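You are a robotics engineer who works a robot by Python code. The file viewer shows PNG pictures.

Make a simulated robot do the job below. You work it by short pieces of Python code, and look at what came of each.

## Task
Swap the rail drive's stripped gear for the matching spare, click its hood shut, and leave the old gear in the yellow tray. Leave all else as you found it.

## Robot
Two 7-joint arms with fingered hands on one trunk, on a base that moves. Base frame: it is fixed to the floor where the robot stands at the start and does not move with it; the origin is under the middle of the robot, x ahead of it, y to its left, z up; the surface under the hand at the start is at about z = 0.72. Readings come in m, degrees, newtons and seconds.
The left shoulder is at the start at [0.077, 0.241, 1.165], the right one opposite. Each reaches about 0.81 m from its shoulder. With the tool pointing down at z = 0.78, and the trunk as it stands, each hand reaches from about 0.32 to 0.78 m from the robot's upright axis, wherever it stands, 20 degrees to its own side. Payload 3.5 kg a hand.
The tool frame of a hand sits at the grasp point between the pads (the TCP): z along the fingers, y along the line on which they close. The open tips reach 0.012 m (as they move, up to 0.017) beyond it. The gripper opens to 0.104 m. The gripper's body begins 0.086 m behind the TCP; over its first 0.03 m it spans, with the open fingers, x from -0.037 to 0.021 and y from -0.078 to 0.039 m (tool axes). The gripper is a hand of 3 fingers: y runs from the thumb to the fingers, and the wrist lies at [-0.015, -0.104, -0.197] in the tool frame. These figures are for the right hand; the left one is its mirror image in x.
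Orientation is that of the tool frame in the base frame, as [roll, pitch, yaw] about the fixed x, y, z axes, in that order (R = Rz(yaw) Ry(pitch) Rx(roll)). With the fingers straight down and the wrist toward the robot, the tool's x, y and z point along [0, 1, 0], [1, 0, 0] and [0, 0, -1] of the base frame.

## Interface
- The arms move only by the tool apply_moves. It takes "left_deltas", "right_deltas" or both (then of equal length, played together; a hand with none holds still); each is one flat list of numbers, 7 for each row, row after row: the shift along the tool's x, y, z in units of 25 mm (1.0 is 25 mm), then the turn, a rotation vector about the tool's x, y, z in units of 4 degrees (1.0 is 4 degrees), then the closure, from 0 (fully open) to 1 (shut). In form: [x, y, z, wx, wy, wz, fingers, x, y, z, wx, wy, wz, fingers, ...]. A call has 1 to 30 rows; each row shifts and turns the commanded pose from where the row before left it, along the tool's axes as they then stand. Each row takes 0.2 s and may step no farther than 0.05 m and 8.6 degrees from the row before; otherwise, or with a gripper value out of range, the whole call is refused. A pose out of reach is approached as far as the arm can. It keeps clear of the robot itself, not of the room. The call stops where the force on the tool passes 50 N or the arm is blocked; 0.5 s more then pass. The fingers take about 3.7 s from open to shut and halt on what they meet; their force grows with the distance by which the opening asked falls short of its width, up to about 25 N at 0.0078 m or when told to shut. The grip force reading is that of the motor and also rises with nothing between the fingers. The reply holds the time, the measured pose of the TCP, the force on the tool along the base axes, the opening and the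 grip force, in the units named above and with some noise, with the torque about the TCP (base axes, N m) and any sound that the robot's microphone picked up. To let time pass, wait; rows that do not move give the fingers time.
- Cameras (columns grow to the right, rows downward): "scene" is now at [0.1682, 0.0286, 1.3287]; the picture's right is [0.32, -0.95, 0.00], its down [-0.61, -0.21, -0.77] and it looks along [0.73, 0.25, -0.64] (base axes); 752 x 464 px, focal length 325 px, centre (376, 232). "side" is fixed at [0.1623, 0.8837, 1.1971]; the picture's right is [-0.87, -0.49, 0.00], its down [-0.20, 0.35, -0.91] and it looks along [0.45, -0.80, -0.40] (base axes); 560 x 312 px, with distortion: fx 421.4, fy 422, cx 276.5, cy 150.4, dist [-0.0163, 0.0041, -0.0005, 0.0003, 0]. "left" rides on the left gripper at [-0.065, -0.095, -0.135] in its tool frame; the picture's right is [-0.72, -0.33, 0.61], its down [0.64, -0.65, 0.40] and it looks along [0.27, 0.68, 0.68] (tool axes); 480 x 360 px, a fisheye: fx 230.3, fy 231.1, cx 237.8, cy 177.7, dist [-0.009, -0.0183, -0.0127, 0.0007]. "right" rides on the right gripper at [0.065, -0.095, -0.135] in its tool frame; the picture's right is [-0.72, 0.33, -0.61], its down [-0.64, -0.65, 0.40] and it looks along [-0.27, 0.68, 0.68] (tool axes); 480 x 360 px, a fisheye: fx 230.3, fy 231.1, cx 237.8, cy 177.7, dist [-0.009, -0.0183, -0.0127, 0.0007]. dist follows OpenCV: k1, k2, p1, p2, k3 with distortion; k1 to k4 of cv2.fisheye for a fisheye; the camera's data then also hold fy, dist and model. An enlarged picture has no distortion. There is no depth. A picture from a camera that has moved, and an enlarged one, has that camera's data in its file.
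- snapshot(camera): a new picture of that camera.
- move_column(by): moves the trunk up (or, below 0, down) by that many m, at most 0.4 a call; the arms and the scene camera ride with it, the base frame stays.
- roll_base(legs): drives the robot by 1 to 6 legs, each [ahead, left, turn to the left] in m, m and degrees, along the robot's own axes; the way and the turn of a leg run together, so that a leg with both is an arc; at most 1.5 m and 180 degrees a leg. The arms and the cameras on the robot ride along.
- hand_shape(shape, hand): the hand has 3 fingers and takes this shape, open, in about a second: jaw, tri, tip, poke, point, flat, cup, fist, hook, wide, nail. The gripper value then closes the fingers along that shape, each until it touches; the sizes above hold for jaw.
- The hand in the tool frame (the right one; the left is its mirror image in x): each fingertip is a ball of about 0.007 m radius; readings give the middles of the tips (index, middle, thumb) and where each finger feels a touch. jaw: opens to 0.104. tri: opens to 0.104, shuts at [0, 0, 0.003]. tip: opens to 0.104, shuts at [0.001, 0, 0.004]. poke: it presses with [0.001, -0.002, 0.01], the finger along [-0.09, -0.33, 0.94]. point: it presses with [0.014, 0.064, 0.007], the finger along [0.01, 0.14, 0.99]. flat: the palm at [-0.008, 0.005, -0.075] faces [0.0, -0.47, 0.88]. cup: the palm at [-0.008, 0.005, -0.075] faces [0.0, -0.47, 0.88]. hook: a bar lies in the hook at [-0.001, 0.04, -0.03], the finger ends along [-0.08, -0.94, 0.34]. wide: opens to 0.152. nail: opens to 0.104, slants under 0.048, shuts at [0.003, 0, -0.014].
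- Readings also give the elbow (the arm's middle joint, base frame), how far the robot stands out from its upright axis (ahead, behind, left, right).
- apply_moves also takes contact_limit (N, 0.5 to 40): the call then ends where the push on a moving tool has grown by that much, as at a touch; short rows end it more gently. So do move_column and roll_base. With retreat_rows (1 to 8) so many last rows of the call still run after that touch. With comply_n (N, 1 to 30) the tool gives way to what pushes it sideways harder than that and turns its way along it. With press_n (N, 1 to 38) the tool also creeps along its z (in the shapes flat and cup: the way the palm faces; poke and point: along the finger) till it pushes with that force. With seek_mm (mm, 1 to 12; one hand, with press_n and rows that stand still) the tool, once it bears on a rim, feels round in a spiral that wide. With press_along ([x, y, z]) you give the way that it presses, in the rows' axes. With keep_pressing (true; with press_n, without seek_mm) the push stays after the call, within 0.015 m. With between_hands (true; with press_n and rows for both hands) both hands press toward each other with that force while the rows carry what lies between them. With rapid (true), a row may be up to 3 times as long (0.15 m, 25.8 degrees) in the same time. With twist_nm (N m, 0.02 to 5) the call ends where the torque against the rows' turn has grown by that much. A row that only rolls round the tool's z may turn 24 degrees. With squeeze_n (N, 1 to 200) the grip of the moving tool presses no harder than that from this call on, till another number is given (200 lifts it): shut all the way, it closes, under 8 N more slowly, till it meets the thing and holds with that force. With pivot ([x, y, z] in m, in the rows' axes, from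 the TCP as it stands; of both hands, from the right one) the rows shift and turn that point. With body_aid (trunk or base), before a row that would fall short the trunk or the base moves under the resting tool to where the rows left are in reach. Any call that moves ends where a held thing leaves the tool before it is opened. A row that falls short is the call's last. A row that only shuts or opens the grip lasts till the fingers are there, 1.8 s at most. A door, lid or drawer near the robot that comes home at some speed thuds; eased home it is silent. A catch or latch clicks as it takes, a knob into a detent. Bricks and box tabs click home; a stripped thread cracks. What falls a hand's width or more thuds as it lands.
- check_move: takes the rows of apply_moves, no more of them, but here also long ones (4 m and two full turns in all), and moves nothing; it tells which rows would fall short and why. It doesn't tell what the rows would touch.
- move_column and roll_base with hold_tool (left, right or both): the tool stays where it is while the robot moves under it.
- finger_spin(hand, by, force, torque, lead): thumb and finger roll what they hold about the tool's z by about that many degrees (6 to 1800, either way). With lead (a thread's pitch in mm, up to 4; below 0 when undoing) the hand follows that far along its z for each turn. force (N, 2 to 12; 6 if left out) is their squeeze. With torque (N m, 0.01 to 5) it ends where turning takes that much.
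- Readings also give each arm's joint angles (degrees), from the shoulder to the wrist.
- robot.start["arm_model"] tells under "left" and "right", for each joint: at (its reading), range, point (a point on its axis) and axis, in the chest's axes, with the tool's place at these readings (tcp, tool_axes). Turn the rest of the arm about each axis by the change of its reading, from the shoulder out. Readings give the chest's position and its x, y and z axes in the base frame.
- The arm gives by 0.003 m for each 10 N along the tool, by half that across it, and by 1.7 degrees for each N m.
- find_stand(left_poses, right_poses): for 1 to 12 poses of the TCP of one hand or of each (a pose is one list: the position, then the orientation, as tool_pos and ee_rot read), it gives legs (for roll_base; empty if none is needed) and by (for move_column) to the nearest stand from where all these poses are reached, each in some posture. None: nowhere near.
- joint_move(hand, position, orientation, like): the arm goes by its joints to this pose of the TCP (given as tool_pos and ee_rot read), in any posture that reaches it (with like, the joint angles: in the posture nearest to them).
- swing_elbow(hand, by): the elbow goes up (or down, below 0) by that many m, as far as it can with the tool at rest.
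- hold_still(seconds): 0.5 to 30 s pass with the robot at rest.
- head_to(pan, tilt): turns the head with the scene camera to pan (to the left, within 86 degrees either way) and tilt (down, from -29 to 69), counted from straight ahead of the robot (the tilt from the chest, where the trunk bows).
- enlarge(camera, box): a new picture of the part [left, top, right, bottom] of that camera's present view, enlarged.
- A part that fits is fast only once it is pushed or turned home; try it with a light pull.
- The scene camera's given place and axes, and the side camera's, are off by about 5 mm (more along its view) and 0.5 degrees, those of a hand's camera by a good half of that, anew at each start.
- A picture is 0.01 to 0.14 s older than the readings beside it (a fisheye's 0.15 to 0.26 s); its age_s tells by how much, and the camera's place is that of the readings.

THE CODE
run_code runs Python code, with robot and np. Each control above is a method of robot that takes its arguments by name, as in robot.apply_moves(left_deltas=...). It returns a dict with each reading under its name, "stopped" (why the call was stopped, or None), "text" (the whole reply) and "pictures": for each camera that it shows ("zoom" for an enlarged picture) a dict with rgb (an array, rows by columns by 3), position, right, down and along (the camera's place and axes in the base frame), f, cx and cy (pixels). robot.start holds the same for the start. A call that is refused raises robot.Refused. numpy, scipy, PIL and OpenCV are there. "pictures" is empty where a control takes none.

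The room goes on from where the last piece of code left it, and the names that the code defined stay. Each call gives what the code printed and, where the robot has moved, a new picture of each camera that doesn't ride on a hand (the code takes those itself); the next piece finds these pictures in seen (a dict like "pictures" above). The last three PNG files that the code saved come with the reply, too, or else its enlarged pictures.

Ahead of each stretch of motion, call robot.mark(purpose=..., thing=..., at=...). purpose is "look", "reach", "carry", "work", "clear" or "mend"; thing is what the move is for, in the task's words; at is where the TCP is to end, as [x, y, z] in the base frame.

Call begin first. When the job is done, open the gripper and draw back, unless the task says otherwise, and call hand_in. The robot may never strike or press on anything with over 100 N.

Request:
begin()

```text
The code runs in /workdir/runs/start0.
t: 0.0
left_tool_pos: [0.3075, 0.477, 0.8899]
left_ee_rot: [179.9, -0.1, 90.0]
left_wrist_force: [0.5, -0.4, -0.1]
left_torque: [0.02, 0.0, -0.01]
left_width: 0.1038
left_grasp_force: 0.1
left_shape: jaw
left_fingertips: [[-0.0055, 0.0579, 0.0026], [0.011, 0.0596, 0.0038], [-0.0002, -0.0592, 0.0025]]
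left_joint angles: [-26.0, 35.4, 54.8, 131.3, 62.7, -82.0, -6.8]
left_elbow: [-0.0444, 0.4365, 0.9652]
right_tool_pos: [0.4707, 0.0411, 0.933]
right_ee_rot: [-180.0, -0.1, 90.0]
right_wrist_force: [-0.1, 0.8, -0.8]
right_torque: [0.01, 0.01, 0.04]
right_width: 0.1035
right_grasp_force: 0.0
right_shape: jaw
right_fingertips: [[0.0059, 0.0579, 0.0027], [-0.011, 0.0594, 0.0044], [0.0003, -0.0585, 0.0019]]
right_joint angles: [75.6, 5.5, -74.1, 106.0, -148.8, 106.9, -98.3]
right_elbow: [0.3574, -0.241, 1.0525]
trunk travel left (down, up): [-0.262, 0.492]
robot x, y, heading: [0.0025, -0.0013, -0.1]
stands out: [0.547, 0.24, 0.533, 0.305]
chest position: [0.0582, -0.0004, 1.1691]
chest axes: [[0.9872, 0.0, -0.1594], [0.0, 1.0, 0.0], [0.1594, 0.0, 0.9872]]
head pan, tilt: [18.7, 40.0]
at 0 s; pictures: scene, side
```

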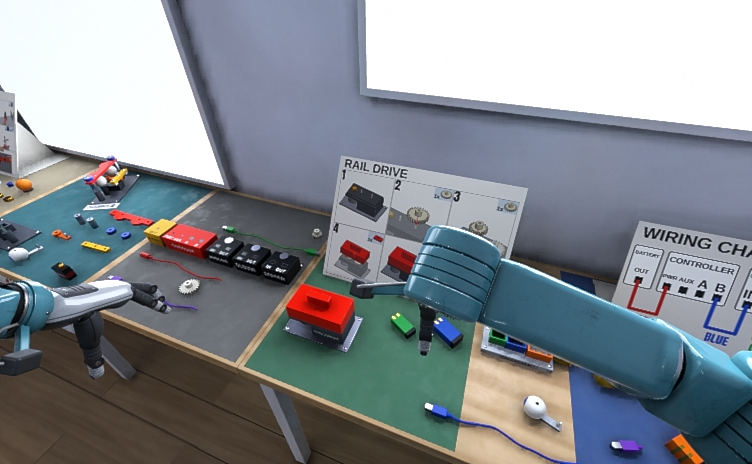

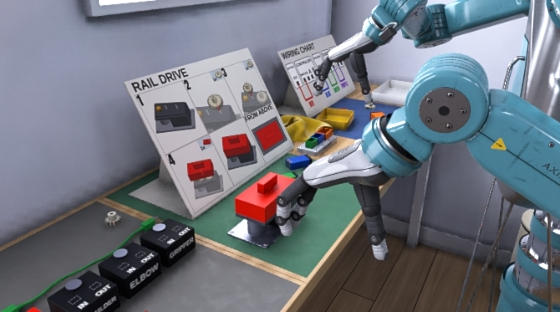

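```python
from PIL import Image
import cv2, json
def sv(r,name,key=None):
    p=r['pictures'] if 'pictures' in r else r
    k=key or list(p.keys())[0]
    Image.fromarray(p[k]['rgb']).save(name+'.png')
    return p[k]
print(robot.start.keys())
print(robot.start['arm_model'])
a=sv(robot.enlarge(camera='scene',box=[320,140,540,300]),'a')
print({k:v for k,v in a.items() if k!='rgb'}, a['rgb'].shape)
b=sv(robot.enlarge(camera='side',box=[110,40,310,230]),'b')
c=sv(robot.enlarge(camera='scene',box=[270,270,380,360]),'c')
```

```text
dict_keys(['stopped', 'text', 't', 'left_tool_pos', 'left_ee_rot', 'left_wrist_force', 'left_torque', 'left_width', 'left_grasp_force', 'left_shape', 'left_fingertips', 'left_joint angles', 'left_elbow', 'right_tool_pos', 'right_ee_rot', 'right_wrist_force', 'right_torque', 'right_width', 'right_grasp_force', 'right_shape', 'right_fingertips', 'right_joint angles', 'right_elbow', 'trunk travel left (down, up)', 'robot x, y, heading', 'stands out', 'chest position', 'chest axes', 'head pan, tilt', 'pictures', 'arm_model'])
{'left': {'at': [-26.01, 35.38, 54.79, 131.35, 62.7, -82.04, -6.81], 'range': [[-66.0, 170.0], [-23.0, 147.0], [-147.0, 147.0], [2.0, 144.0], [-164.0, 164.0], [-115.0, 115.0], [-172.0, 172.0]], 'point': [[0.02, 0.1735, 0.0], [0.02, 0.2405, 0.0], [-0.0123, 0.2929, -0.0663], [-0.067, 0.4343, -0.216], [0.0087, 0.4699, -0.1739], [0.1565, 0.4922, -0.0578], [0.1962, 0.4921, -0.0959]], 'axis': [[0.0, -1.0, 0.0], [0.8988, 0.0, -0.4385], [0.3575, -0.579, 0.7328], [0.588, -0.4701, -0.6583], [-0.7809, -0.1176, -0.6135], [0.0821, -0.9929, 0.0857], [-0.7215, 0.0001, 0.6925]], 'slides': [False, False, False, False, False, False, False], 'tcp': [0.291, 0.477, -0.2358], 'tool_axes': [[0.0, 1.0, -0.0001], [0.9872, 0.0, 0.1594], [0.1594, -0.0001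, -0.9872]]}, 'right': {'at': [75.6, 5.55, -74.15, 106.0, -148.81, 106.88, -98.25], 'range': [[-66.0, 170.0], [-23.0, 147.0], [-147.0, 147.0], [2.0, 144.0], [-164.0, 164.0], [-115.0, 115.0], [-172.0, 172.0]], 'point': [[0.02, -0.1735, 0.0], [0.02, -0.2405, 0.0], [0.1072, -0.2493, -0.0224], [0.3153, -0.2422, -0.0677], [0.333, -0.1529, -0.0459], [0.3115, 0.0264, 0.0109], [0.3512, 0.0264, -0.0271]], 'axis': [[0.0, -1.0, 0.0], [-0.2488, 0.0, -0.9686], [0.964, -0.0967, -0.2476], [0.2137, -0.2719, 0.9383], [-0.1138, 0.947, 0.3003], [-0.6853, 0.144, -0.7139], [0.7214, -0.0004, -0.6925]], 'slides': [False, False, False, False, False, False, False], 'tcp': [0.446, 0.0414, -0.1671], 'tool_axes': [[0.0006, 1.0, 0.0001], [0.9872, -0.0006, 0.1593], [0.1593, 0.0, -0.9872]]}}
{'position': array([0.1682, 0.0286, 1.3287]), 'right': array([ 0.3204, -0.9473,  0.    ]), 'down': array([-0.6084, -0.2058, -0.7665]), 'along': array([ 0.7261,  0.2456, -0.6423]), 'f': 943.6, 'cx': 219.4, 'cy': 266.8, 'age_s': 0.042} (464, 752, 3)
at 0 s; pictures: a.png, b.png, c.png
```

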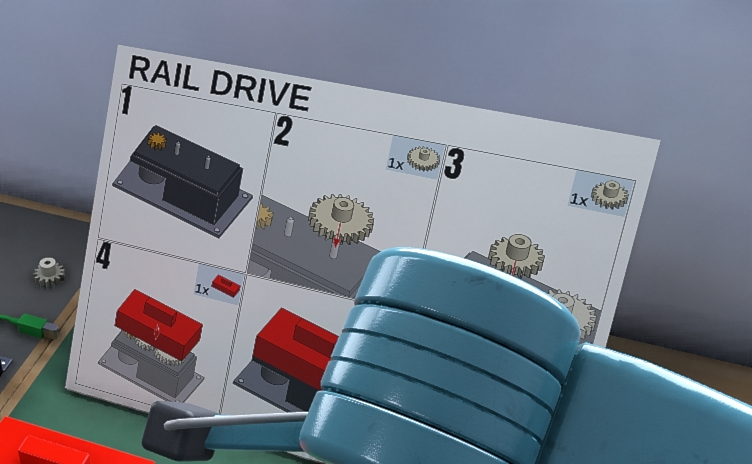

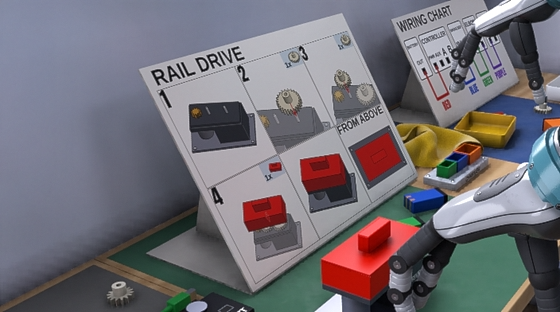

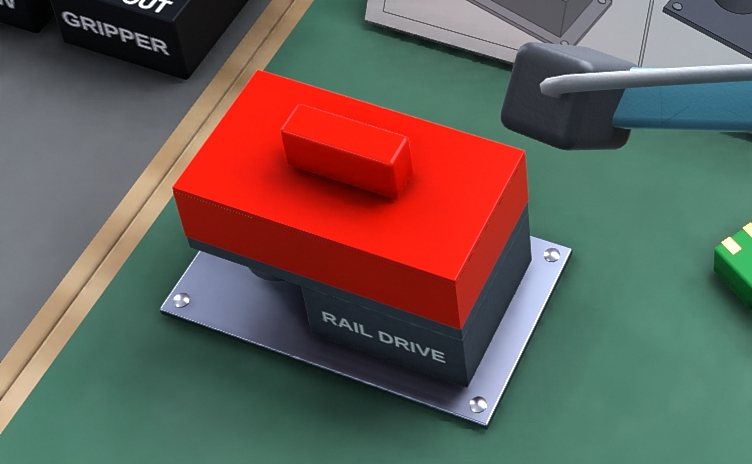

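```python
a=sv(robot.enlarge(camera='scene',box=[150,260,230,310]),'a')
b=sv(robot.enlarge(camera='scene',box=[280,210,360,260]),'b')
c=sv(robot.enlarge(camera='side',box=[270,70,430,160]),'c')
```

```text
at 0 s; pictures: a.png, b.png, c.png
```

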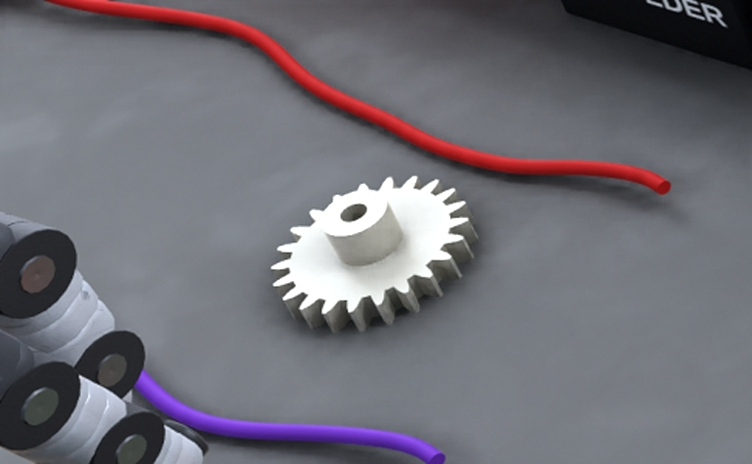

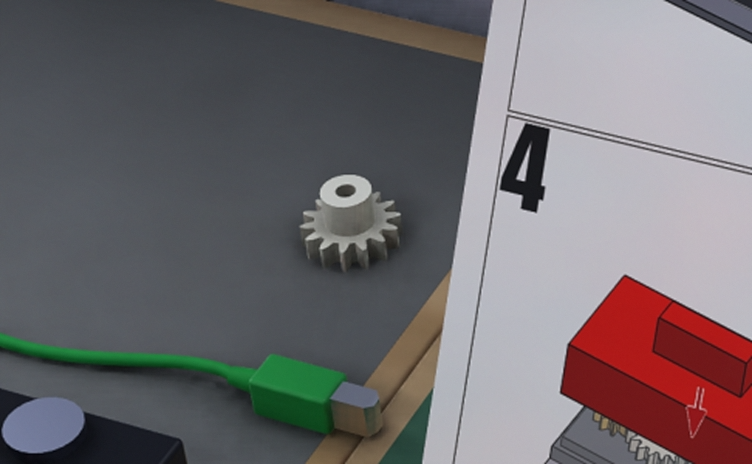

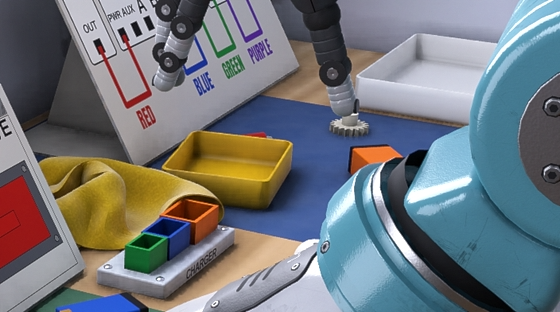

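```python
a=sv(robot.snapshot(camera='left'),'a')
b=sv(robot.snapshot(camera='right'),'b')
c=sv(robot.enlarge(camera='scene',box=[0,140,240,290]),'c')
print({k:v for k,v in a.items() if k!='rgb'})
```

```text
{'position': array([0.2123, 0.4122, 1.0246]), 'right': array([-0.3259, -0.7199, -0.6128]), 'down': array([-0.6521,  0.6405, -0.4056]), 'along': array([ 0.6845,  0.2675, -0.6783]), 'f': 230.3, 'cx': 237.8, 'cy': 177.7, 'fy': 231.1, 'dist': array([-0.009 , -0.0183, -0.0127,  0.0007]), 'model': 'fisheye', 'age_s': 0.23}
at 0 s; pictures: a.png, b.png, c.png
```

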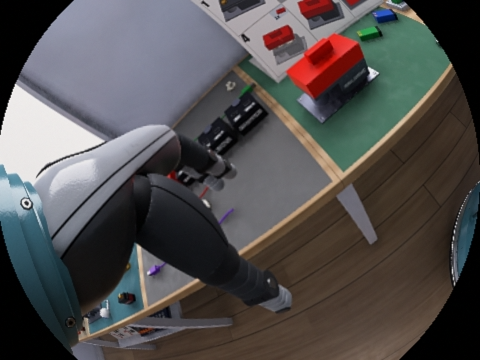

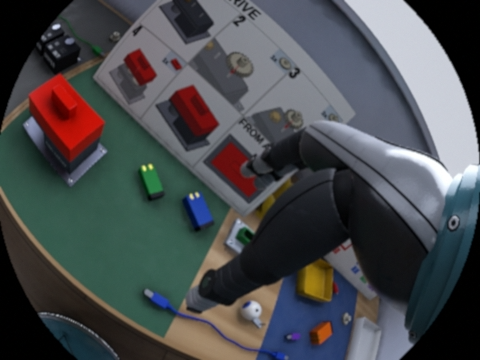

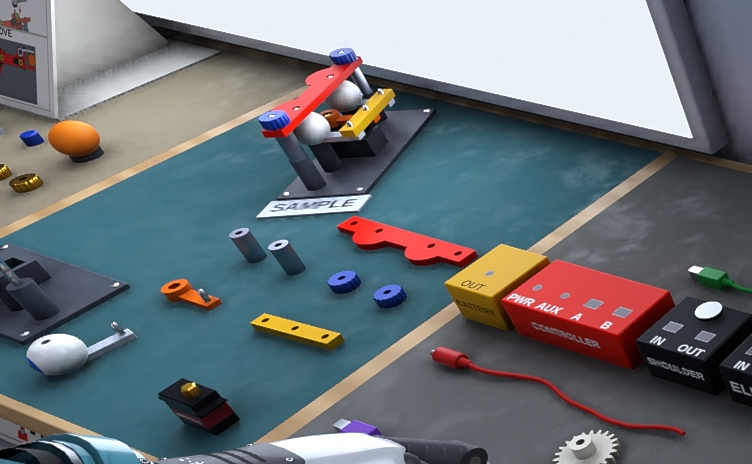

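```python
from scipy.spatial.transform import Rotation as Rot
from scipy.optimize import least_squares
np.set_printoptions(precision=4,suppress=True)
def ray(p,u,v):
    f=p['f']; fy=p.get('fy',f)
    if p.get('model')=='fisheye':
        K=np.array([[f,0,p['cx']],[0,fy,p['cy']],[0,0,1.]])
        x,y=cv2.fisheye.undistortPoints(np.array([[[u,v]]],float),K,np.array(p['dist'],float).reshape(4,1))[0,0]
    elif p.get('dist') is not None:
        K=np.array([[f,0,p['cx']],[0,fy,p['cy']],[0,0,1.]])
        x,y=cv2.undistortPoints(np.array([[[u,v]]],float),K,np.array(p['dist'],float))[0,0]
    else:
        x=(u-p['cx'])/f; y=(v-p['cy'])/fy
    d=np.array(p['right'])*x+np.array(p['down'])*y+np.array(p['along'])
    return np.array(p['position']),d/np.linalg.norm(d)
def onz(p,u,v,z):
    o,d=ray(p,u,v); return o+d*(z-o[2])/d[2]
def proj(p,X):
    X=np.atleast_2d(np.array(X,float))-p['position']
    c=np.stack([X@p['right'],X@p['down'],X@p['along']],1)
    f=p['f']; fy=p.get('fy',f)
    K=np.array([[f,0,p['cx']],[0,fy,p['cy']],[0,0,1.]])
    if p.get('model')=='fisheye':
        return cv2.fisheye.projectPoints(c[None],np.zeros(3),np.zeros(3),K,np.array(p['dist'],float))[0][0]
    if p.get('dist') is not None:
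        return cv2.projectPoints(c,np.zeros(3),np.zeros(3),K,np.array(p['dist'],float))[0][:,0]
    return np.stack([f*c[:,0]/c[:,2]+p['cx'],fy*c[:,1]/c[:,2]+p['cy']],1)
def tri(*obs):
    A=np.zeros((3,3));b=np.zeros(3);L=[]
    for p,u,v in obs:
        o,d=ray(p,u,v);M=np.eye(3)-np.outer(d,d);A+=M;b+=M@o;L.append((o,M))
    X=np.linalg.solve(A,b)
    return X,[round(float(np.linalg.norm(M@(X-o))),4) for o,M in L]
sc_h=sv(robot.enlarge(camera='scene',box=[270,270,380,360]),'a')
sd_h=sv(robot.enlarge(camera='side',box=[205,160,335,255]),'b')
r_h=sv(robot.enlarge(camera='right',box=[5,65,135,195]),'c')
l_h=robot.enlarge(camera='left',box=[270,20,400,135])['pictures']['zoom']
print(r_h['rgb'].shape)
```

```text
(480, 480, 3)
at 0 s; pictures: a.png, b.png, c.png
```

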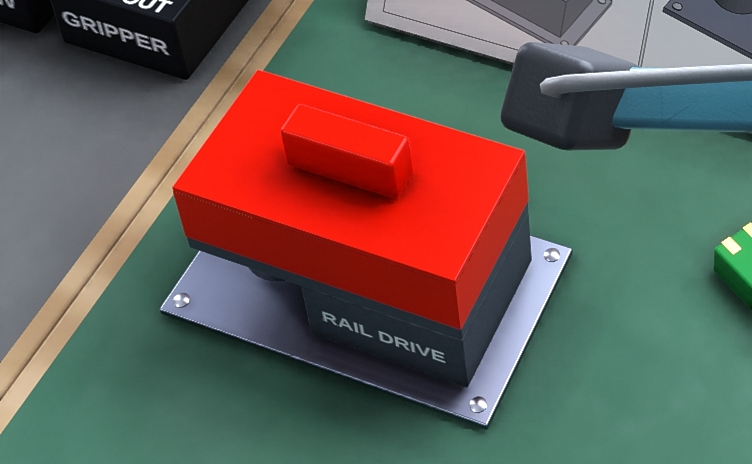

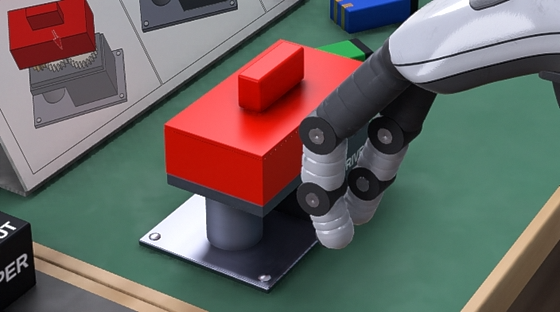

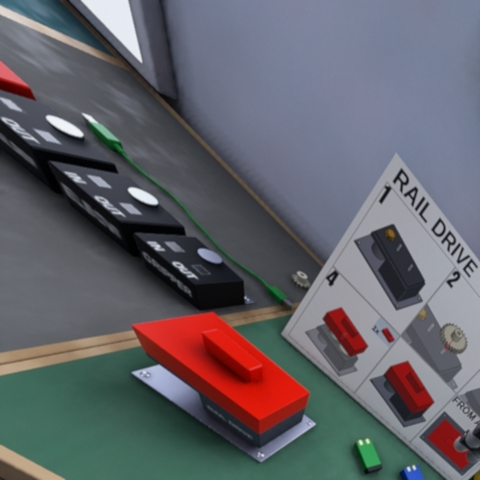

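```python
print('NL',tri((sc_h,174,188),(sd_h,262,155)))
print('FL',tri((sc_h,260,70),(sd_h,164,124)))
print('NL3',tri((sc_h,174,188),(sd_h,262,155),(r_h,132,325)))
print('FL3',tri((sc_h,260,70),(sd_h,164,124),(r_h,214,313)))
print('FR',tri((sc_h,526,151),(r_h,309,392)))
print('NR',tri((sc_h,456,279),(r_h,248,417)))
print('plate NL',tri((sc_h,160,310),(sd_h,268,291),(r_h,131,373)))
print('hood bottom NL',tri((sc_h,187,238),(sd_h,263,206)))
print('handle NL top',tri((sc_h,281,131),(sd_h,259,79)))
print('handle FL top',tri((sc_h,299,104),(sd_h,237,73)))
print('handle NR top',tri((sc_h,393,165),(sd_h,304,46)))
print('handle FR top',tri((sc_h,411,137),(sd_h,284,40)))
for z in (0.805,0.81,0.815):
    print(z,[onz(sc_h,*q,z) for q in [(174,188),(260,70),(526,151),(456,279)]])
print([onz(sc_h,*q,.723) for q in [(160,310),(488,425),(572,249)]])
S0=robot.start['pictures']['scene']; D0=robot.start['pictures']['side']
print('A',onz(S0,189,287,.73),'B',onz(S0,317,233,.73),onz(D0,113,217,.73),'C',onz(D0,369.5,106,.73))
print('tray',onz(D0,336,115,.745))
```

```text
NL (array([0.4966, 0.3301, 0.7969]), [0.0038, 0.0038])
FL (array([0.5622, 0.3284, 0.796 ]), [0.0043, 0.0043])
NL3 (array([0.4922, 0.3339, 0.8011]), [0.0069, 0.005, 0.0062])
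FL3 (array([0.558 , 0.3322, 0.7999]), [0.0071, 0.0049, 0.0056])
FR (array([0.5061, 0.1851, 0.8656]), [0.0031, 0.0031])
NR (array([0.4558, 0.1925, 0.858 ]), [0.005, 0.005])
plate NL (array([0.4807, 0.3487, 0.7259]), [0.006, 0.0047, 0.0061])
hood bottom NL (array([0.4963, 0.3304, 0.7645]), [0.0037, 0.0037])
handle NL top (array([0.5204, 0.2927, 0.8193]), [0.0044, 0.0044])
handle FL top (array([0.535 , 0.2926, 0.8191]), [0.0046, 0.0046])
handle NR top (array([0.5186, 0.2445, 0.8197]), [0.0039, 0.0039])
handle FR top (array([0.5329, 0.2436, 0.8197]), [0.0039, 0.0039])
0.805 [array([0.4872, 0.3239, 0.805 ]), array([0.5503, 0.3213, 0.805 ]), array([0.5467, 0.2031, 0.805 ]), array([0.4845, 0.2057, 0.805 ])]
0.81 [array([0.4841, 0.321 , 0.81  ]), array([0.5467, 0.3185, 0.81  ]), array([0.543 , 0.2014, 0.81  ]), array([0.4814, 0.204 , 0.81  ])]
0.815 [array([0.4811, 0.3182, 0.815 ]), array([0.543 , 0.3157, 0.815 ]), array([0.5394, 0.1997, 0.815 ]), array([0.4784, 0.2023, 0.815 ])]
[array([0.481 , 0.3434, 0.723 ]), array([0.477 , 0.1952, 0.723 ]), array([0.5636, 0.1925, 0.723 ])]
A [0.5088 0.6144 0.73  ] B [0.7868 0.4156 0.73  ] [0.8058 0.4177 0.73  ] C [ 0.5843 -0.5414  0.73  ]
tray [ 0.636  -0.3492  0.745 ]
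at 0 s; pictures: none, as the robot has not moved
```

```python
a=sv(robot.enlarge(camera='scene',box=[385,180,465,232]),'a')
b=sv(robot.enlarge(camera='scene',box=[452,195,532,247]),'b')
gA=sv(robot.enlarge(camera='scene',box=[168,274,210,300]),'c')
```

```text
at 0 s; pictures: a.png, b.png, c.png
```

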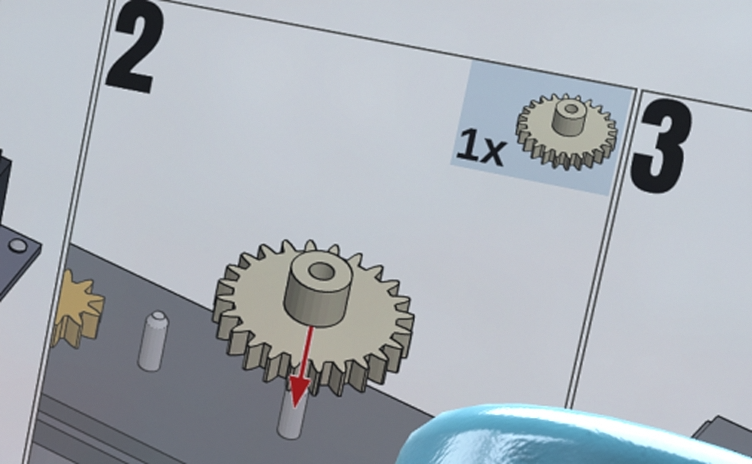

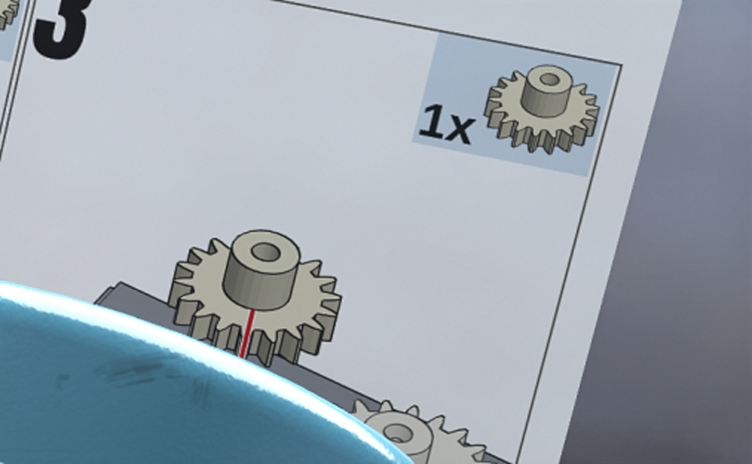

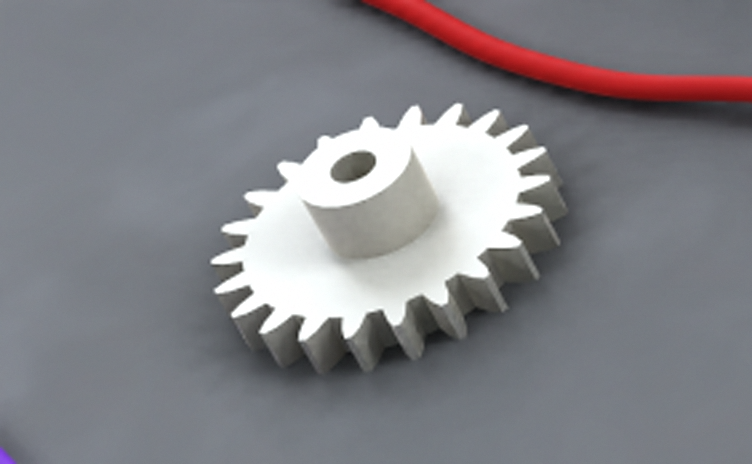

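```python
def RT(r,h):
    return Rot.from_euler('xyz',r[h+'_ee_rot'],degrees=True).as_matrix(),np.array(r[h+'_tool_pos'])
def tips(r,h):
    R,t=RT(r,h); return np.array(r[h+'_fingertips'])@R.T+t
def over(p,pts,name,rad=None,col=(255,255,0),scale=1):
    im=p['rgb'].copy()
    if scale!=1: im=cv2.resize(im,None,fx=scale,fy=scale,interpolation=cv2.INTER_CUBIC)
    for X,(u,v) in zip(np.atleast_2d(pts),proj(p,pts)):
        c=(int(round(((u+.5)*scale-.5)*16)),int(round(((v+.5)*scale-.5)*16)))
        cv2.circle(im,c,16,col,-1,cv2.LINE_AA,4)
        if rad: cv2.circle(im,c,int(16*scale*p['f']*rad/((X-p['position'])@p['along'])),col,1,cv2.LINE_AA,4)
    Image.fromarray(im).save(name+'.png')
tA=[(325,138),(370,118),(417,106),(460,103),(497,110),(528,126),(545,149),(549,178),(541,209),(521,243),(488,275),(446,303),(398,323),(349,336),(302,339),(261,332),(232,315),(214,291),(211,262),(222,230),(245,196),(279,164)]
P=np.array([onz(gA,*q,.73) for q in tA]); print(P.mean(0),np.linalg.norm(P-P.mean(0),axis=1).mean())
for z in (.74,.742,.744,.746): print(z,onz(gA,353,167,z))
T=np.vstack([tips(robot.start,'left'),tips(robot.start,'right')])
sd_l=robot.enlarge(camera='side',box=[260,185,400,265])['pictures']['zoom']; over(sd_l,T,'a',.007)
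sd_r=robot.enlarge(camera='side',box=[295,55,395,111])['pictures']['zoom']; over(sd_r,T,'b',.007)
sc_l=robot.enlarge(camera='scene',box=[50,285,205,385])['pictures']['zoom']; over(sc_l,T,'c',.007)
sc_r=robot.enlarge(camera='scene',box=[375,305,475,365])['pictures']['zoom']; 
```

```text
[0.5112 0.6153 0.73  ] 0.022963289972543207
0.74 [0.5121 0.6171 0.74  ]
0.742 [0.5109 0.6151 0.742 ]
0.744 [0.5098 0.6131 0.744 ]
0.746 [0.5086 0.6111 0.746 ]
at 0 s; pictures: a.png, b.png, c.png
```

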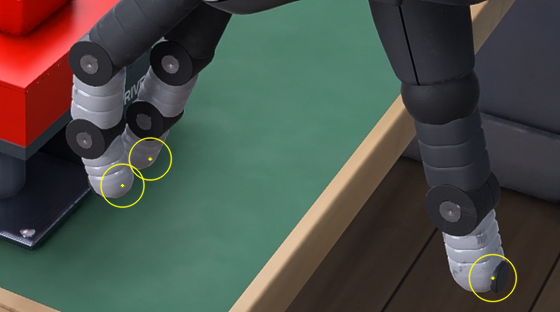

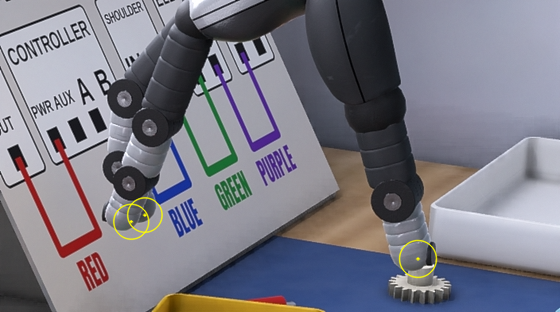

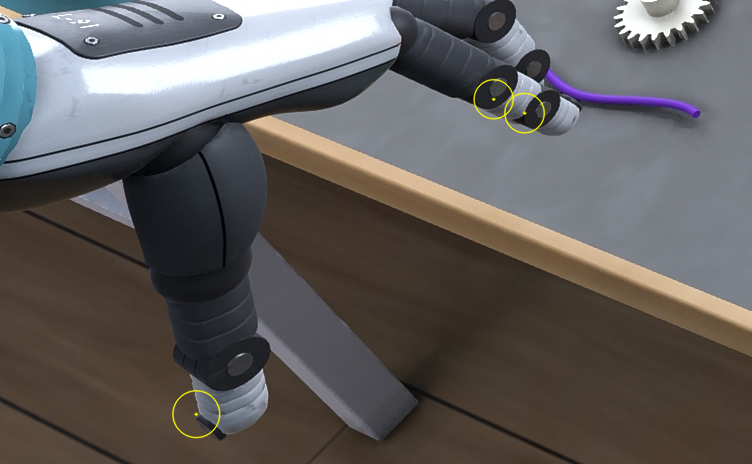

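```python
over(sc_r,T,'a',.007)
Image.fromarray(cv2.resize(l_h['rgb'],None,fx=2,fy=2,interpolation=cv2.INTER_CUBIC)).save('b.png')
r_h2=robot.enlarge(camera='right',box=[25,85,112,185])['pictures']['zoom']
Image.fromarray(cv2.resize(r_h2['rgb'],None,fx=2,fy=2,interpolation=cv2.INTER_CUBIC)).save('c.png')
print({k:v for k,v in r_h2.items() if k!='rgb'})
print({k:v for k,v in l_h.items() if k!='rgb'})
```

```text
{'position': array([0.3767, 0.1056, 1.0664]), 'right': array([ 0.3272, -0.7188,  0.6133]), 'down': array([-0.6526, -0.6413, -0.4035]), 'along': array([ 0.6834, -0.2683, -0.679 ]), 'f': 467.3, 'cx': 765.9, 'cy': 394.8, 'age_s': 0.192}
{'position': array([0.2123, 0.4122, 1.0246]), 'right': array([-0.3259, -0.7199, -0.6128]), 'down': array([-0.6521,  0.6405, -0.4056]), 'along': array([ 0.6845,  0.2675, -0.6783]), 'f': 460.9, 'cx': -65.7, 'cy': 547.3, 'age_s': 0.23}
at 0 s; pictures: a.png, b.png, c.png
```

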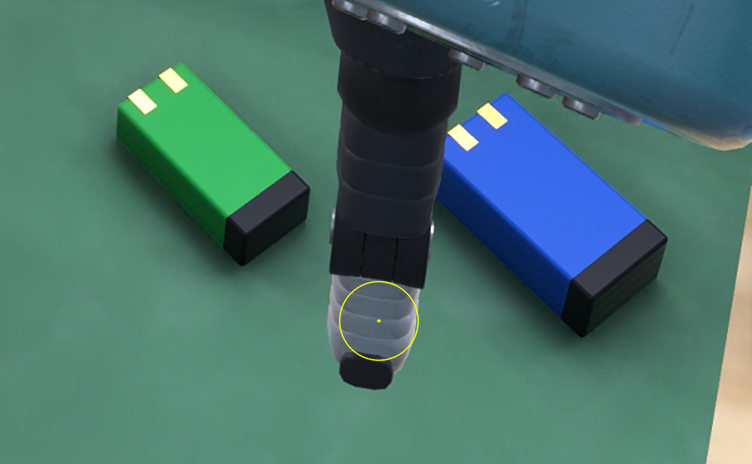

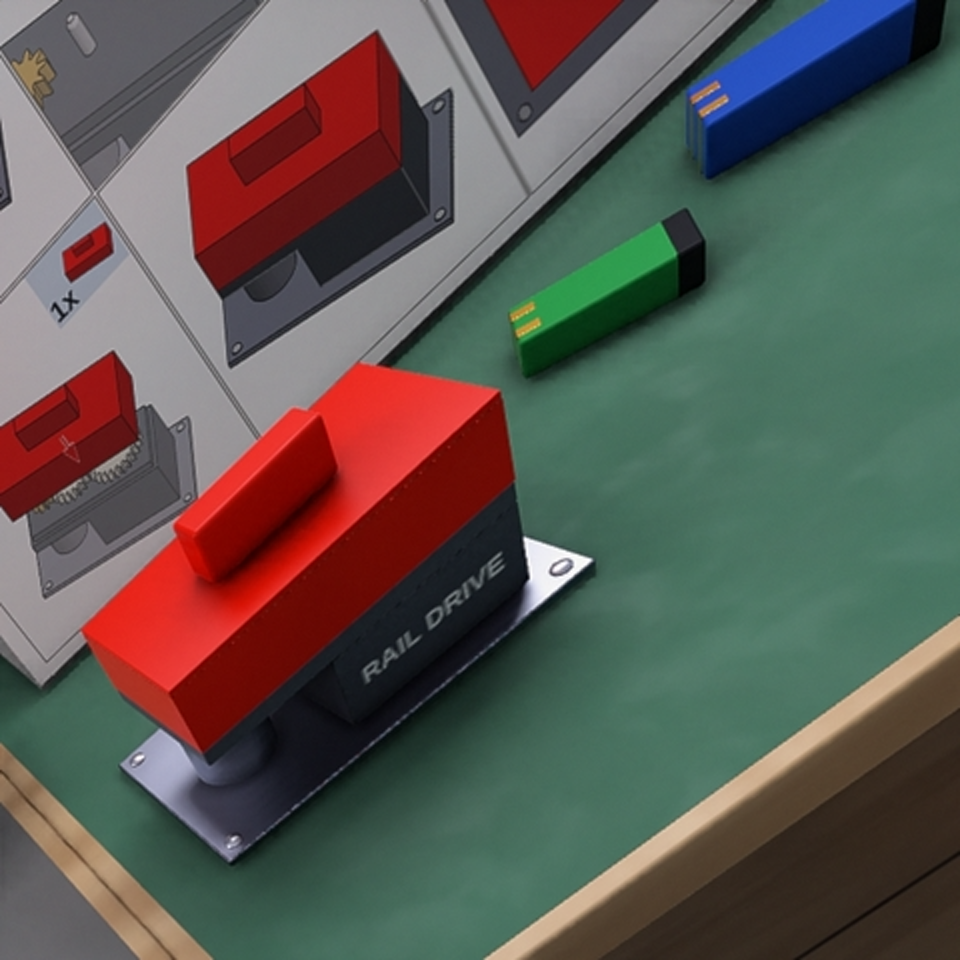

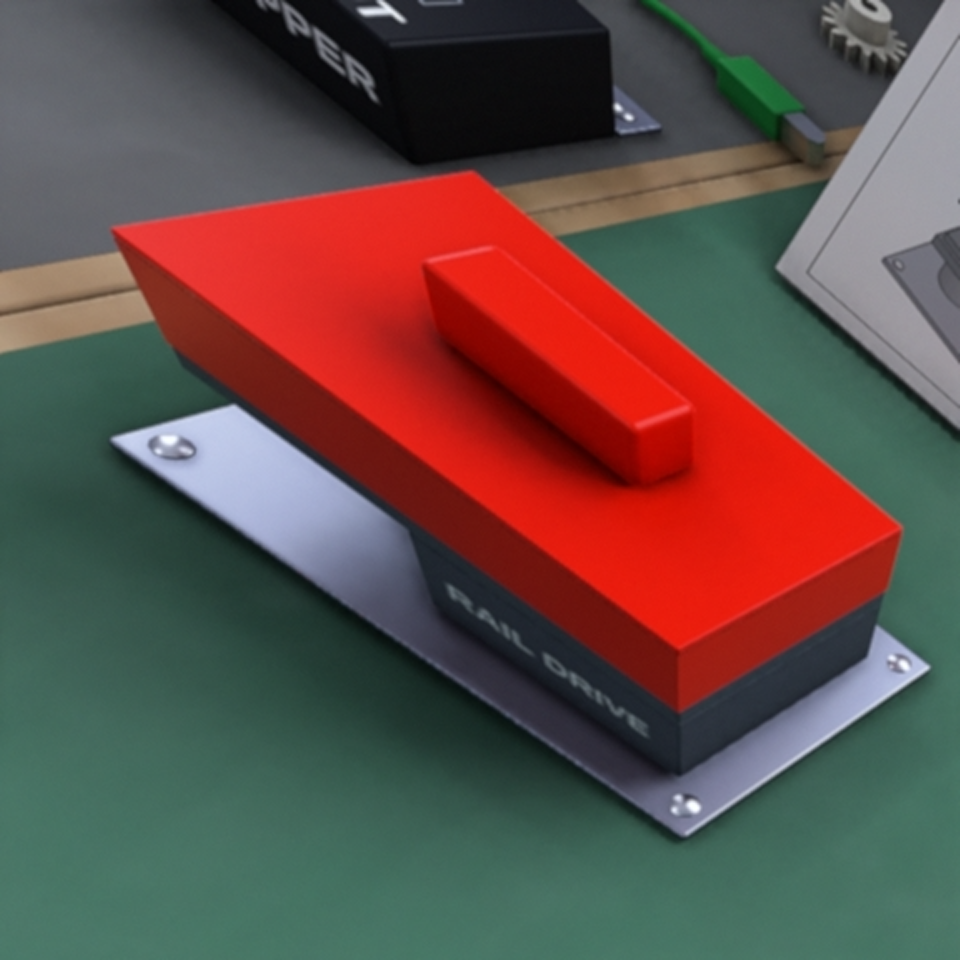

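```python
h2=lambda u,v:((u+.5)/2-.5,(v+.5)/2-.5)
for p in (sc_h,sc_l,sc_r,gA,S0): p['cam']='scene'
for p in (sd_h,sd_l,sd_r,D0): p['cam']='side'
for p in (r_h,r_h2): p['cam']='right'
l_h['cam']='left'
OBS={
'NL':[(sc_h,174,188),(sd_h,262,155),(l_h,*h2(171,692)),(r_h2,*h2(111,230))],
'FL':[(sc_h,260,70),(sd_h,164,124),(l_h,*h2(82,632)),(r_h2,*h2(476,171))],
'FR':[(sc_h,526,151),(l_h,*h2(361,362)),(r_h2,*h2(903,526))],
'NR':[(sc_h,456,279),(l_h,*h2(501,390)),(r_h2,*h2(680,648))],
'bNL':[(sc_h,187,238),(sd_h,263,206),(l_h,*h2(204,753)),(r_h2,*h2(171,346))],
'bNR':[(sc_h,460,329),(l_h,*h2(515,481)),(r_h2,*h2(680,713))],
'pNL':[(sc_h,160,310),(sd_h,268,290),(l_h,*h2(231,860)),(r_h2,*h2(110,439))],
'pNR':[(sc_h,488,424),(l_h,*h2(595,561)),(r_h2,*h2(685,836))],
'pFR':[(sc_h,572,249),(r_h2,*h2(930,667))],
'pFL':[(sd_h,138,241),(l_h,*h2(120,766))],
'sNL':[(sc_h,181,300),(sd_h,264.5,278),(l_h,*h2(234,841)),(r_h2,*h2(172,446))],
'sNR':[(sc_h,478,404),(l_h,*h2(561,567)),(r_h2,*h2(685,805))],
'hNL':[(sc_h,281,131),(sd_h,259,79),(l_h,*h2(190,532)),(r_h2,*h2(422,263))],
'hFL':[(sc_h,299,104),(sd_h,237,73),(l_h,*h2(173,523)),(r_h2,*h2(495,245))],
'hNR':[(sc_h,393,165),(sd_h,304,46),(l_h,*h2(322,412)),(r_h2,*h2(638,428))],
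'hFR':[(sc_h,411,137),(sd_h,284,40),(l_h,*h2(295,406)),(r_h2,*h2(694,406))],
'g1':[(sc_r,142,101),(l_h,*h2(529,327))],
'g2':[(sc_r,173,80),(l_h,*h2(523,312))],
'b1':[(sc_r,462,138),(l_h,*h2(713,106))],
'b2':[(sc_r,492,116),(l_h,*h2(705,92))],
'gB':[(S0,316.3,230.5),(D0,112,213.6),(r_h,302,273)],
'brdTL':[(S0,341,155.5),(D0,123.5,82),(r_h,396,154)],
}
KN=[(sd_l,110,177,T[1]),(sd_l,481,271,T[2]),(sd_r,122,218,T[3]),(sd_r,408,254,T[5]),(sc_l,560,116,T[0]),(sc_l,235,413,T[2]),(sc_r,369,343,T[5])]
print(proj(sd_l,T[:3]),proj(sd_r,T[3:]),proj(sc_l,T[:3]))
CAMS=['scene','side','left','right']
COR={c:np.zeros(6) for c in CAMS}
def fix(p,cor=None):
    c=(cor or COR)[p['cam']]
    R=np.stack([p['right'],p['down'],p['along']],1)
    R2=R@Rot.from_rotvec(c[3:]).as_matrix()
    q=dict(p); q['position']=p['position']+R@c[:3]; q['right'],q['down'],q['along']=R2.T
    return q
def angres(p,u,v,X):
    o,d=ray(p,u,v); e=X-o; n=np.linalg.norm(e); return np.cross(d,e/n)*n
def BA(OBS,KN):
    names=list(OBS); X0=np.array([tri(*OBS[n])[0] for n in names])
    def res(x):
        cor={c:x[6*i:6*i+6] for i,c in enumerate(CAMS)}; X=x[24:].reshape(-1,3); r=[]
        for c in CAMS:
            s=1 if c in('scene','side') else .55
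            r+=list(cor[c]/(s*np.array([.004,.004,.007,.007,.007,.007])))
        for n,Xn in zip(names,X):
            for p,u,v in OBS[n]: r+=list(angres(fix(p,cor),u,v,Xn)/(.002 if n in('gB','brdTL') else .0007))
        for p,u,v,Xk in KN: r+=list(angres(fix(p,cor),u,v,Xk)/.0012)
        d=dict(zip(names,X))
        for grp in (['NL','FL','FR','NR'],['pNL','pNR','pFR','pFL']):
            z=np.array([d[g][2] for g in grp]); r+=list((z-z.mean())/.0003)
        return np.array(r)
    s=least_squares(res,np.r_[np.zeros(24),X0.ravel()],x_scale=.001,loss='soft_l1')
    return {c:s.x[6*i:6*i+6] for i,c in enumerate(CAMS)},dict(zip(names,s.x[24:].reshape(-1,3))),s
COR,PT,s=BA(OBS,KN)
print(COR,s.cost)
for n in PT: print(n,PT[n],tri(*[(fix(p),u,v) for p,u,v in OBS[n]])[1])
for p,u,v,X in KN: print(np.linalg.norm(angres(fix(p),u,v,X)))
```

```text
[[149.7907 158.4994]
 [122.023  185.1518]
 [492.3287 277.5569]] [[130.76   221.2221]
 [144.3945 214.5424]
 [417.4804 258.4493]] [[524.0673 112.5981]
 [493.2071  98.7392]
 [195.7873 413.6897]]
{'scene': array([ 0.0005, -0.0049, -0.0139,  0.0047, -0.0042, -0.004 ]), 'side': array([ 0.003 ,  0.0029,  0.0002,  0.0011,  0.001 , -0.0019]), 'left': array([-0.0012, -0.0021,  0.0048,  0.0008, -0.0023, -0.0009]), 'right': array([ 0.    , -0.0007,  0.0074, -0.0001, -0.0002,  0.0003])} 17.344943077290573
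NL [0.4924 0.3344 0.8006] [0.0002, 0.0004, 0.0002, 0.0002]
FL [0.5582 0.3329 0.8006] [0.0004, 0.0004, 0.0006, 0.0005]
FR [0.5546 0.2095 0.8007] [0.0002, 0.0006, 0.0005]
NR [0.4897 0.2114 0.8007] [0.0004, 0.0004, 0.0]
bNL [0.4923 0.3346 0.7684] [0.0003, 0.0002, 0.0003, 0.0003]
bNR [0.4891 0.2116 0.7687] [0.0005, 0.0001, 0.0005]
pNL [0.4811 0.3489 0.7263] [0.0003, 0.0003, 0.0005, 0.0001]
pNR [0.4772 0.1981 0.7263] [0.0005, 0.0003, 0.0002]
pFR [0.5658 0.1958 0.7263] [0.0, 0.0]
pFL [0.5699 0.3469 0.7263] [0.0001, 0.0001]
sNL [0.4873 0.3424 0.7274] [0.0001, 0.0001, 0.0001, 0.0001]
sNR [0.4836 0.2047 0.7278] [0.0002, 0.0001, 0.0002]
hNL [0.5171 0.2967 0.8228] [0.0007, 0.0001, 0.0016, 0.001]
hFL [0.5315 0.2963 0.8227] [0.0003, 0.0005, 0.0002, 0.0002]
hNR [0.5159 0.2477 0.8228] [0.0001, 0.0003, 0.0001, 0.0004]
hFR [0.5299 0.2473 0.8229] [0.0005, 0.0003, 0.0003, 0.0004]
g1 [0.5809 0.1286 0.7396] [0.0001, 0.0001]
g2 [0.5912 0.1221 0.7392] [0.0001, 0.0001]
b1 [0.5964 0.0378 0.7434] [0.0002, 0.0002]
b2 [0.6066 0.031  0.7434] [0.0001, 0.0001]
gB [0.7916 0.4251 0.7448] [0.0004, 0.0012, 0.0016]
brdTL [0.8075 0.336  0.9865] [0.0007, 0.0002, 0.0007]
0.000451581035577531
0.00028692967239289164
0.0004544667963734193
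0.00016910334784992414
0.0019301242327827623
0.0012017287395561839
0.0014934154334802063
at 0 s; pictures: none, as the robot has not moved
```

```python
print('C',onz(fix(sd_r),420,287,.732),'tray',onz(fix(D0),336,115,.745))
print('edge',onz(fix(S0),238,368,.722),onz(fix(S0),455,460,.722))
print('board',onz(fix(S0),323,274,.722),onz(fix(D0),193,219,.722),onz(fix(D0),293,149,.722))
for yaw in (110,125,135):
    r=robot.find_stand(left_poses=[[.5237,.272,.814,180,0,88.5]],right_poses=[[.524,.285,.78,180,0,yaw],[.524,.285,.84,180,0,yaw],[.63,-.35,.745,180,0,90],[.58,-.54,.735,180,0,65]])
    print(yaw,r['text'])
def rows_to(R0,t0,way,step=.04,ang=7.0):
    """way: list of (pos,R,closure). straight segments"""
    rows=[];R=R0.copy();t=t0.copy()
    for pos,R1,g in way:
        pos=np.array(pos,float)
        rv=Rot.from_matrix(R.T@R1).as_rotvec()
        n=max(1,int(np.ceil(np.linalg.norm(pos-t)/step-1e-6)),int(np.ceil(np.degrees(np.linalg.norm(rv))/ang)))
        d=(pos-t)/n
        for i in range(n):
            rows+=list(R.T@d/.025)+list(np.degrees(rv/n)/4)+[g]
            R=R@Rot.from_rotvec(rv/n).as_matrix()
        t=pos
    return [float(x) for x in rows]
def DN(yaw): return Rot.from_euler('xyz',[180,0,yaw],degrees=True).as_matrix()
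R,t=RT(robot.start,'right')
for yaw in (110,125,135,145):
    print(yaw,robot.check_move(right_deltas=rows_to(R,t,[([.524,.285,.84],DN(yaw),0),([.524,.285,.78],DN(yaw),0)]))['text'])
R,t=RT(robot.start,'left')
print(robot.check_move(left_deltas=rows_to(R,t,[([.524,.272,.87],DN(88.5),0),([.524,.272,.814],DN(88.5),0)]))['text'])
```

```text
C [ 0.5742 -0.5306  0.732 ] tray [ 0.6314 -0.3485  0.745 ]
edge [0.3786 0.3898 0.722 ] [ 0.363 -0.04   0.722]
board [0.6619 0.3427 0.722 ] [0.6626 0.3349 0.722 ] [ 0.6496 -0.0801  0.722 ]
110 legs: [[0.075, 0.075, 0.0]]
by: -0.1
125 legs: [[0.075, 0.075, 0.0]]
by: -0.1
135 legs: [[0.075, 0.075, 0.0]]
by: -0.1
110 right hand would fall short: row 6, 7, 8, 9 (row 6: joint 2 at its end (1 is at the shoulder); short by 0.038 m and 3.0 degrees; no clear posture reaches the last pose from here; it does with the base 0.071 m ahead and 0.071 to the left; with body_aid the robot looks for a place from which the rows are in reach)
right fingertips at the last pose, as now bent (base frame): [[0.577, 0.31, 0.776], [0.584, 0.295, 0.775], [0.469, 0.265, 0.777]]
125 right hand would fall short: row 6, 7, 8, 9 (row 6: joint 2 at its end (1 is at the shoulder); short by 0.023 m and 3.0 degrees; no clear posture reaches the last pose from here; it does with the base 0.071 m ahead and 0.071 to the left; with body_aid the robot looks for a place from which the rows are in reach)
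right fingertips at the last pose, as now bent (base frame): [[0.569, 0.323, 0.776], [0.579, 0.31, 0.775], [0.476, 0.251, 0.777]]
135 right hand would fall short: row 6, 7, 8, 9 (row 6: joint 2 at its end (1 is at the shoulder); short by 0.015 m and 2.0 degrees; no clear posture reaches the last pose from here; it does with the base 0.071 m ahead and 0.071 to the left; with body_aid the robot looks for a place from which the rows are in reach)
right fingertips at the last pose, as now bent (base frame): [[0.561, 0.33, 0.776], [0.574, 0.319, 0.775], [0.483, 0.243, 0.777]]
145 right hand would fall short: row 7, 8, 9, 10 (row 7: joint 2 at its end (1 is at the shoulder); short by 0.016 m and 3.0 degrees; no clear posture reaches the last pose from here; it does with the base 0.071 m ahead and 0.071 to the left; with body_aid the robot looks for a place from which the rows are in reach)
right fingertips at the last pose, as now bent (base frame): [[0.553, 0.336, 0.776], [0.567, 0.327, 0.775], [0.491, 0.237, 0.777]]
every row is in reach
left fingertips at the last pose, as now bent (base frame): [[0.581, 0.264, 0.81], [0.583, 0.281, 0.809], [0.464, 0.273, 0.811]]
at 0 s; pictures: scene, side
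```

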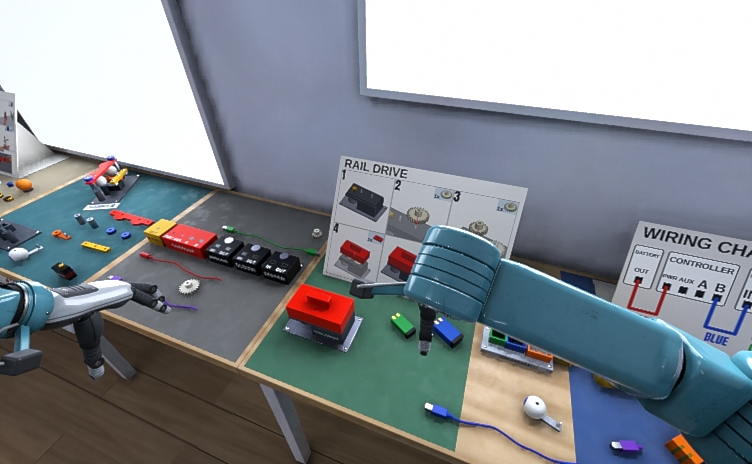

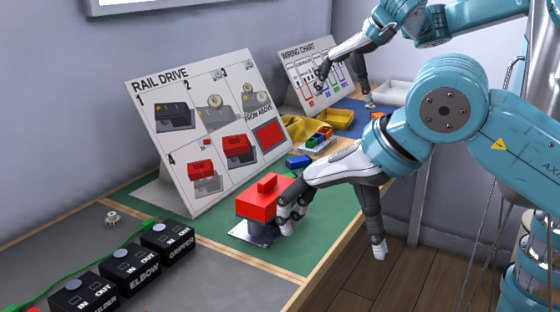

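```python
AM=robot.start['arm_model']
def fk(h,q,pts=False):
    m=AM[h]; R=np.eye(3); t=np.zeros(3); P=[]
    for i in range(7):
        a=np.array(m['axis'][i]); a=a/np.linalg.norm(a); p=np.array(m['point'][i])
        P.append(R@p+t)
        Ri=Rot.from_rotvec(a*np.radians(q[i]-m['at'][i])).as_matrix()
        t=R@(p-Ri@p)+t; R=R@Ri
    out=(R@np.array(m['tool_axes']).T, R@np.array(m['tcp'])+t)
    return out+(np.array(P),) if pts else out
def ik(h,pos,Rt,Cp,CR,q0,w=.002):
    rg=np.array(AM[h]['range']); mid=rg.mean(1); half=(rg[:,1]-rg[:,0])/2
    def f(q):
        R,t=fk(h,q)
        return np.r_[CR@t+Cp-pos,.2*Rot.from_matrix((CR@R).T@Rt).as_rotvec(),w*((q-mid)/half)**9]
    s=least_squares(f,np.clip(q0,rg[:,0]+.1,rg[:,1]-.1),bounds=(rg[:,0],rg[:,1]))
    return s.x,np.linalg.norm(s.fun[:6]),np.min(half-abs(s.x-mid))
CR=np.array(robot.start['chest axes']).T; Cp=np.array(robot.start['chest position'])
print('leg',onz(fix(D0),411,245,0),onz(fix(S0),303,462,0))
for b in ([.075,.075,-.1],[.075,.075,0],[.09,.075,-.05],[.1,.05,-.05],[.075,.1,-.08],[.1,.1,-.05]):
    print(b)
    for nm,pos,yaw in [('drv',[.524,.285,.78],90),('drv',[.524,.285,.78],110),('drv',[.524,.285,.78],130),('drv',[.524,.285,.78],150),('tray',[.63,-.35,.745],80),('C',[.575,-.53,.735],60)]:
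        q,e,m=ik('right',np.array(pos),DN(yaw),Cp+b,CR,np.array(robot.start['right_joint angles']))
        print('   ',nm,yaw,q.round(0),round(e,4),round(m,1))
    for nm,pos,yaw in [('hood',[.524,.272,.814],88.5),('park',[.48,.50,.88],88.5)]:
        q,e,m=ik('left',np.array(pos),DN(yaw),Cp+b,CR,np.array(robot.start['left_joint angles']))
        print('   L',nm,yaw,q.round(0),round(e,4),round(m,1))
```

```text
leg [ 0.4063 -0.8342  0.    ] [0.4196 0.3835 0.    ]
[0.075, 0.075, -0.1]
    drv 90 [  81.  -23.  -90.   70. -145.   91.  -88.] 0.0081 0.0
    drv 110 [  86.  -18.  -95.   75. -138.   77. -101.] 0.0001 4.6
    drv 130 [  88.  -13.  -96.   78. -132.   64. -119.] 0.0 10.2
    drv 150 [  94.  -10. -101.   76. -115.   47. -142.] 0.0 12.7
    tray 80 [  89.   70. -101.   96. -127.   44. -125.] 0.0 36.8
    C 60 [  84.   82.  -99.   81. -118.   37. -131.] 0.0 40.8
   L hood 88.5 [ 92.  58. -95. 135.  43. -78.  82.] 0.0 8.6
   L park 88.5 [-23.  70.  46. 129.  70. -76.  23.] 0.0 14.9
[0.075, 0.075, 0]
    drv 90 [  64.  -23.  -90.   61. -162.   81.  -91.] 0.0121 0.0
    drv 110 [  74.  -20. -101.   64. -148.   68. -100.] 0.0001 2.7
    drv 130 [  76.  -15. -102.   67. -141.   54. -119.] 0.0 8.0
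    drv 150 [  80.  -13. -105.   65. -124.   40. -146.] 0.0 10.1
    tray 80 [  68.   63.  -90.   84. -139.   35. -120.] 0.0 25.3
    C 60 [  69.   71.  -98.   67. -124.   23. -122.] 0.0 39.6
   L hood 88.5 [ 66.  55. -87. 127.  24. -73.  80.] 0.0 16.7
   L park 88.5 [-18.  58.  28. 126.  54. -68.  18.] 0.0 17.8
[0.09, 0.075, -0.05]
    drv 90 [  71.  -23.  -90.   69. -156.   90.  -89.] 0.0083 0.0
    drv 110 [  80.  -19.  -99.   74. -144.   75.  -98.] 0.0001 4.1
    drv 130 [  83.  -13. -100.   77. -138.   61. -115.] 0.0 9.6
    drv 150 [  86.  -11. -102.   75. -124.   47. -140.] 0.0 12.4
    tray 80 [  77.   69.  -95.   95. -136.   40. -120.] 0.0 28.4
    C 60 [  74.   80.  -97.   79. -124.   30. -124.] 0.0 39.8
   L hood 88.5 [ 80.  58. -93. 135.  31. -77.  84.] 0.0 8.6
   L park 88.5 [-23.  61.  40. 131.  62. -74.  19.] 0.0 12.9
[0.1, 0.05, -0.05]
    drv 90 [  69.  -23.  -90.   70. -157.   88.  -88.] 0.0248 0.0
    drv 110 [  71.  -23.  -91.   68. -153.   79. -105.] 0.0019 0.0
    drv 130 [  78.  -18.  -96.   72. -141.   63. -119.] 0.0 5.0
    drv 150 [  81.  -15.  -98.   71. -127.   50. -143.] 0.0 8.2
    tray 80 [  72.   69.  -90.  100. -140.   45. -116.] 0.0 23.7
    C 60 [  65.   82.  -87.   87. -132.   34. -116.] 0.0 31.7
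   L hood 88.5 [ 76.  64. -90. 138.  31. -75.  81.] 0.0 6.3
   L park 88.5 [-24.  57.  45. 129.  64. -75.  12.] 0.0 15.5
[0.075, 0.1, -0.08]
    drv 90 [  83.  -21.  -96.   73. -141.   89.  -84.] 0.0001 2.5
    drv 110 [  88.  -14. -100.   80. -137.   75.  -96.] 0.0 9.1
    drv 130 [  90.   -9. -101.   83. -132.   60. -114.] 0.0 14.3
    drv 150 [  95.   -7. -106.   81. -117.   43. -138.] 0.0 16.5
    tray 80 [  87.   70. -102.   91. -125.   38. -128.] 0.0 38.5
    C 60 [  84.   79. -103.   73. -111.   31. -138.] 0.0 34.4
   L hood 88.5 [ 90.  52. -97. 134.  39. -80.  87.] 0.0 10.4
   L park 88.5 [-21.  71.  38. 133.  64. -74.  29.] 0.0 11.1
[0.1, 0.1, -0.05]
    drv 90 [  78.  -21.  -99.   75. -145.   90.  -80.] 0.0001 2.2
    drv 110 [  84.  -15. -103.   83. -141.   76.  -91.] 0.0 8.4
    drv 130 [  87.   -9. -105.   86. -137.   60. -108.] 0.0 13.6
    drv 150 [  89.   -6. -106.   84. -126.   46. -133.] 0.0 16.9
    tray 80 [  77.   73.  -95.   94. -133.   37. -124.] 0.0 31.0
    C 60 [  76.   81. -100.   75. -117.   26. -132.] 0.0 40.5
   L hood 88.5 [ 83.  53. -98. 137.  31. -81.  90.] 0.0 7.4
   L park 88.5 [-24.  61.  39. 137.  59. -75.  25.] 0.0 7.5
at 0 s; pictures: none, as the robot has not moved
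```

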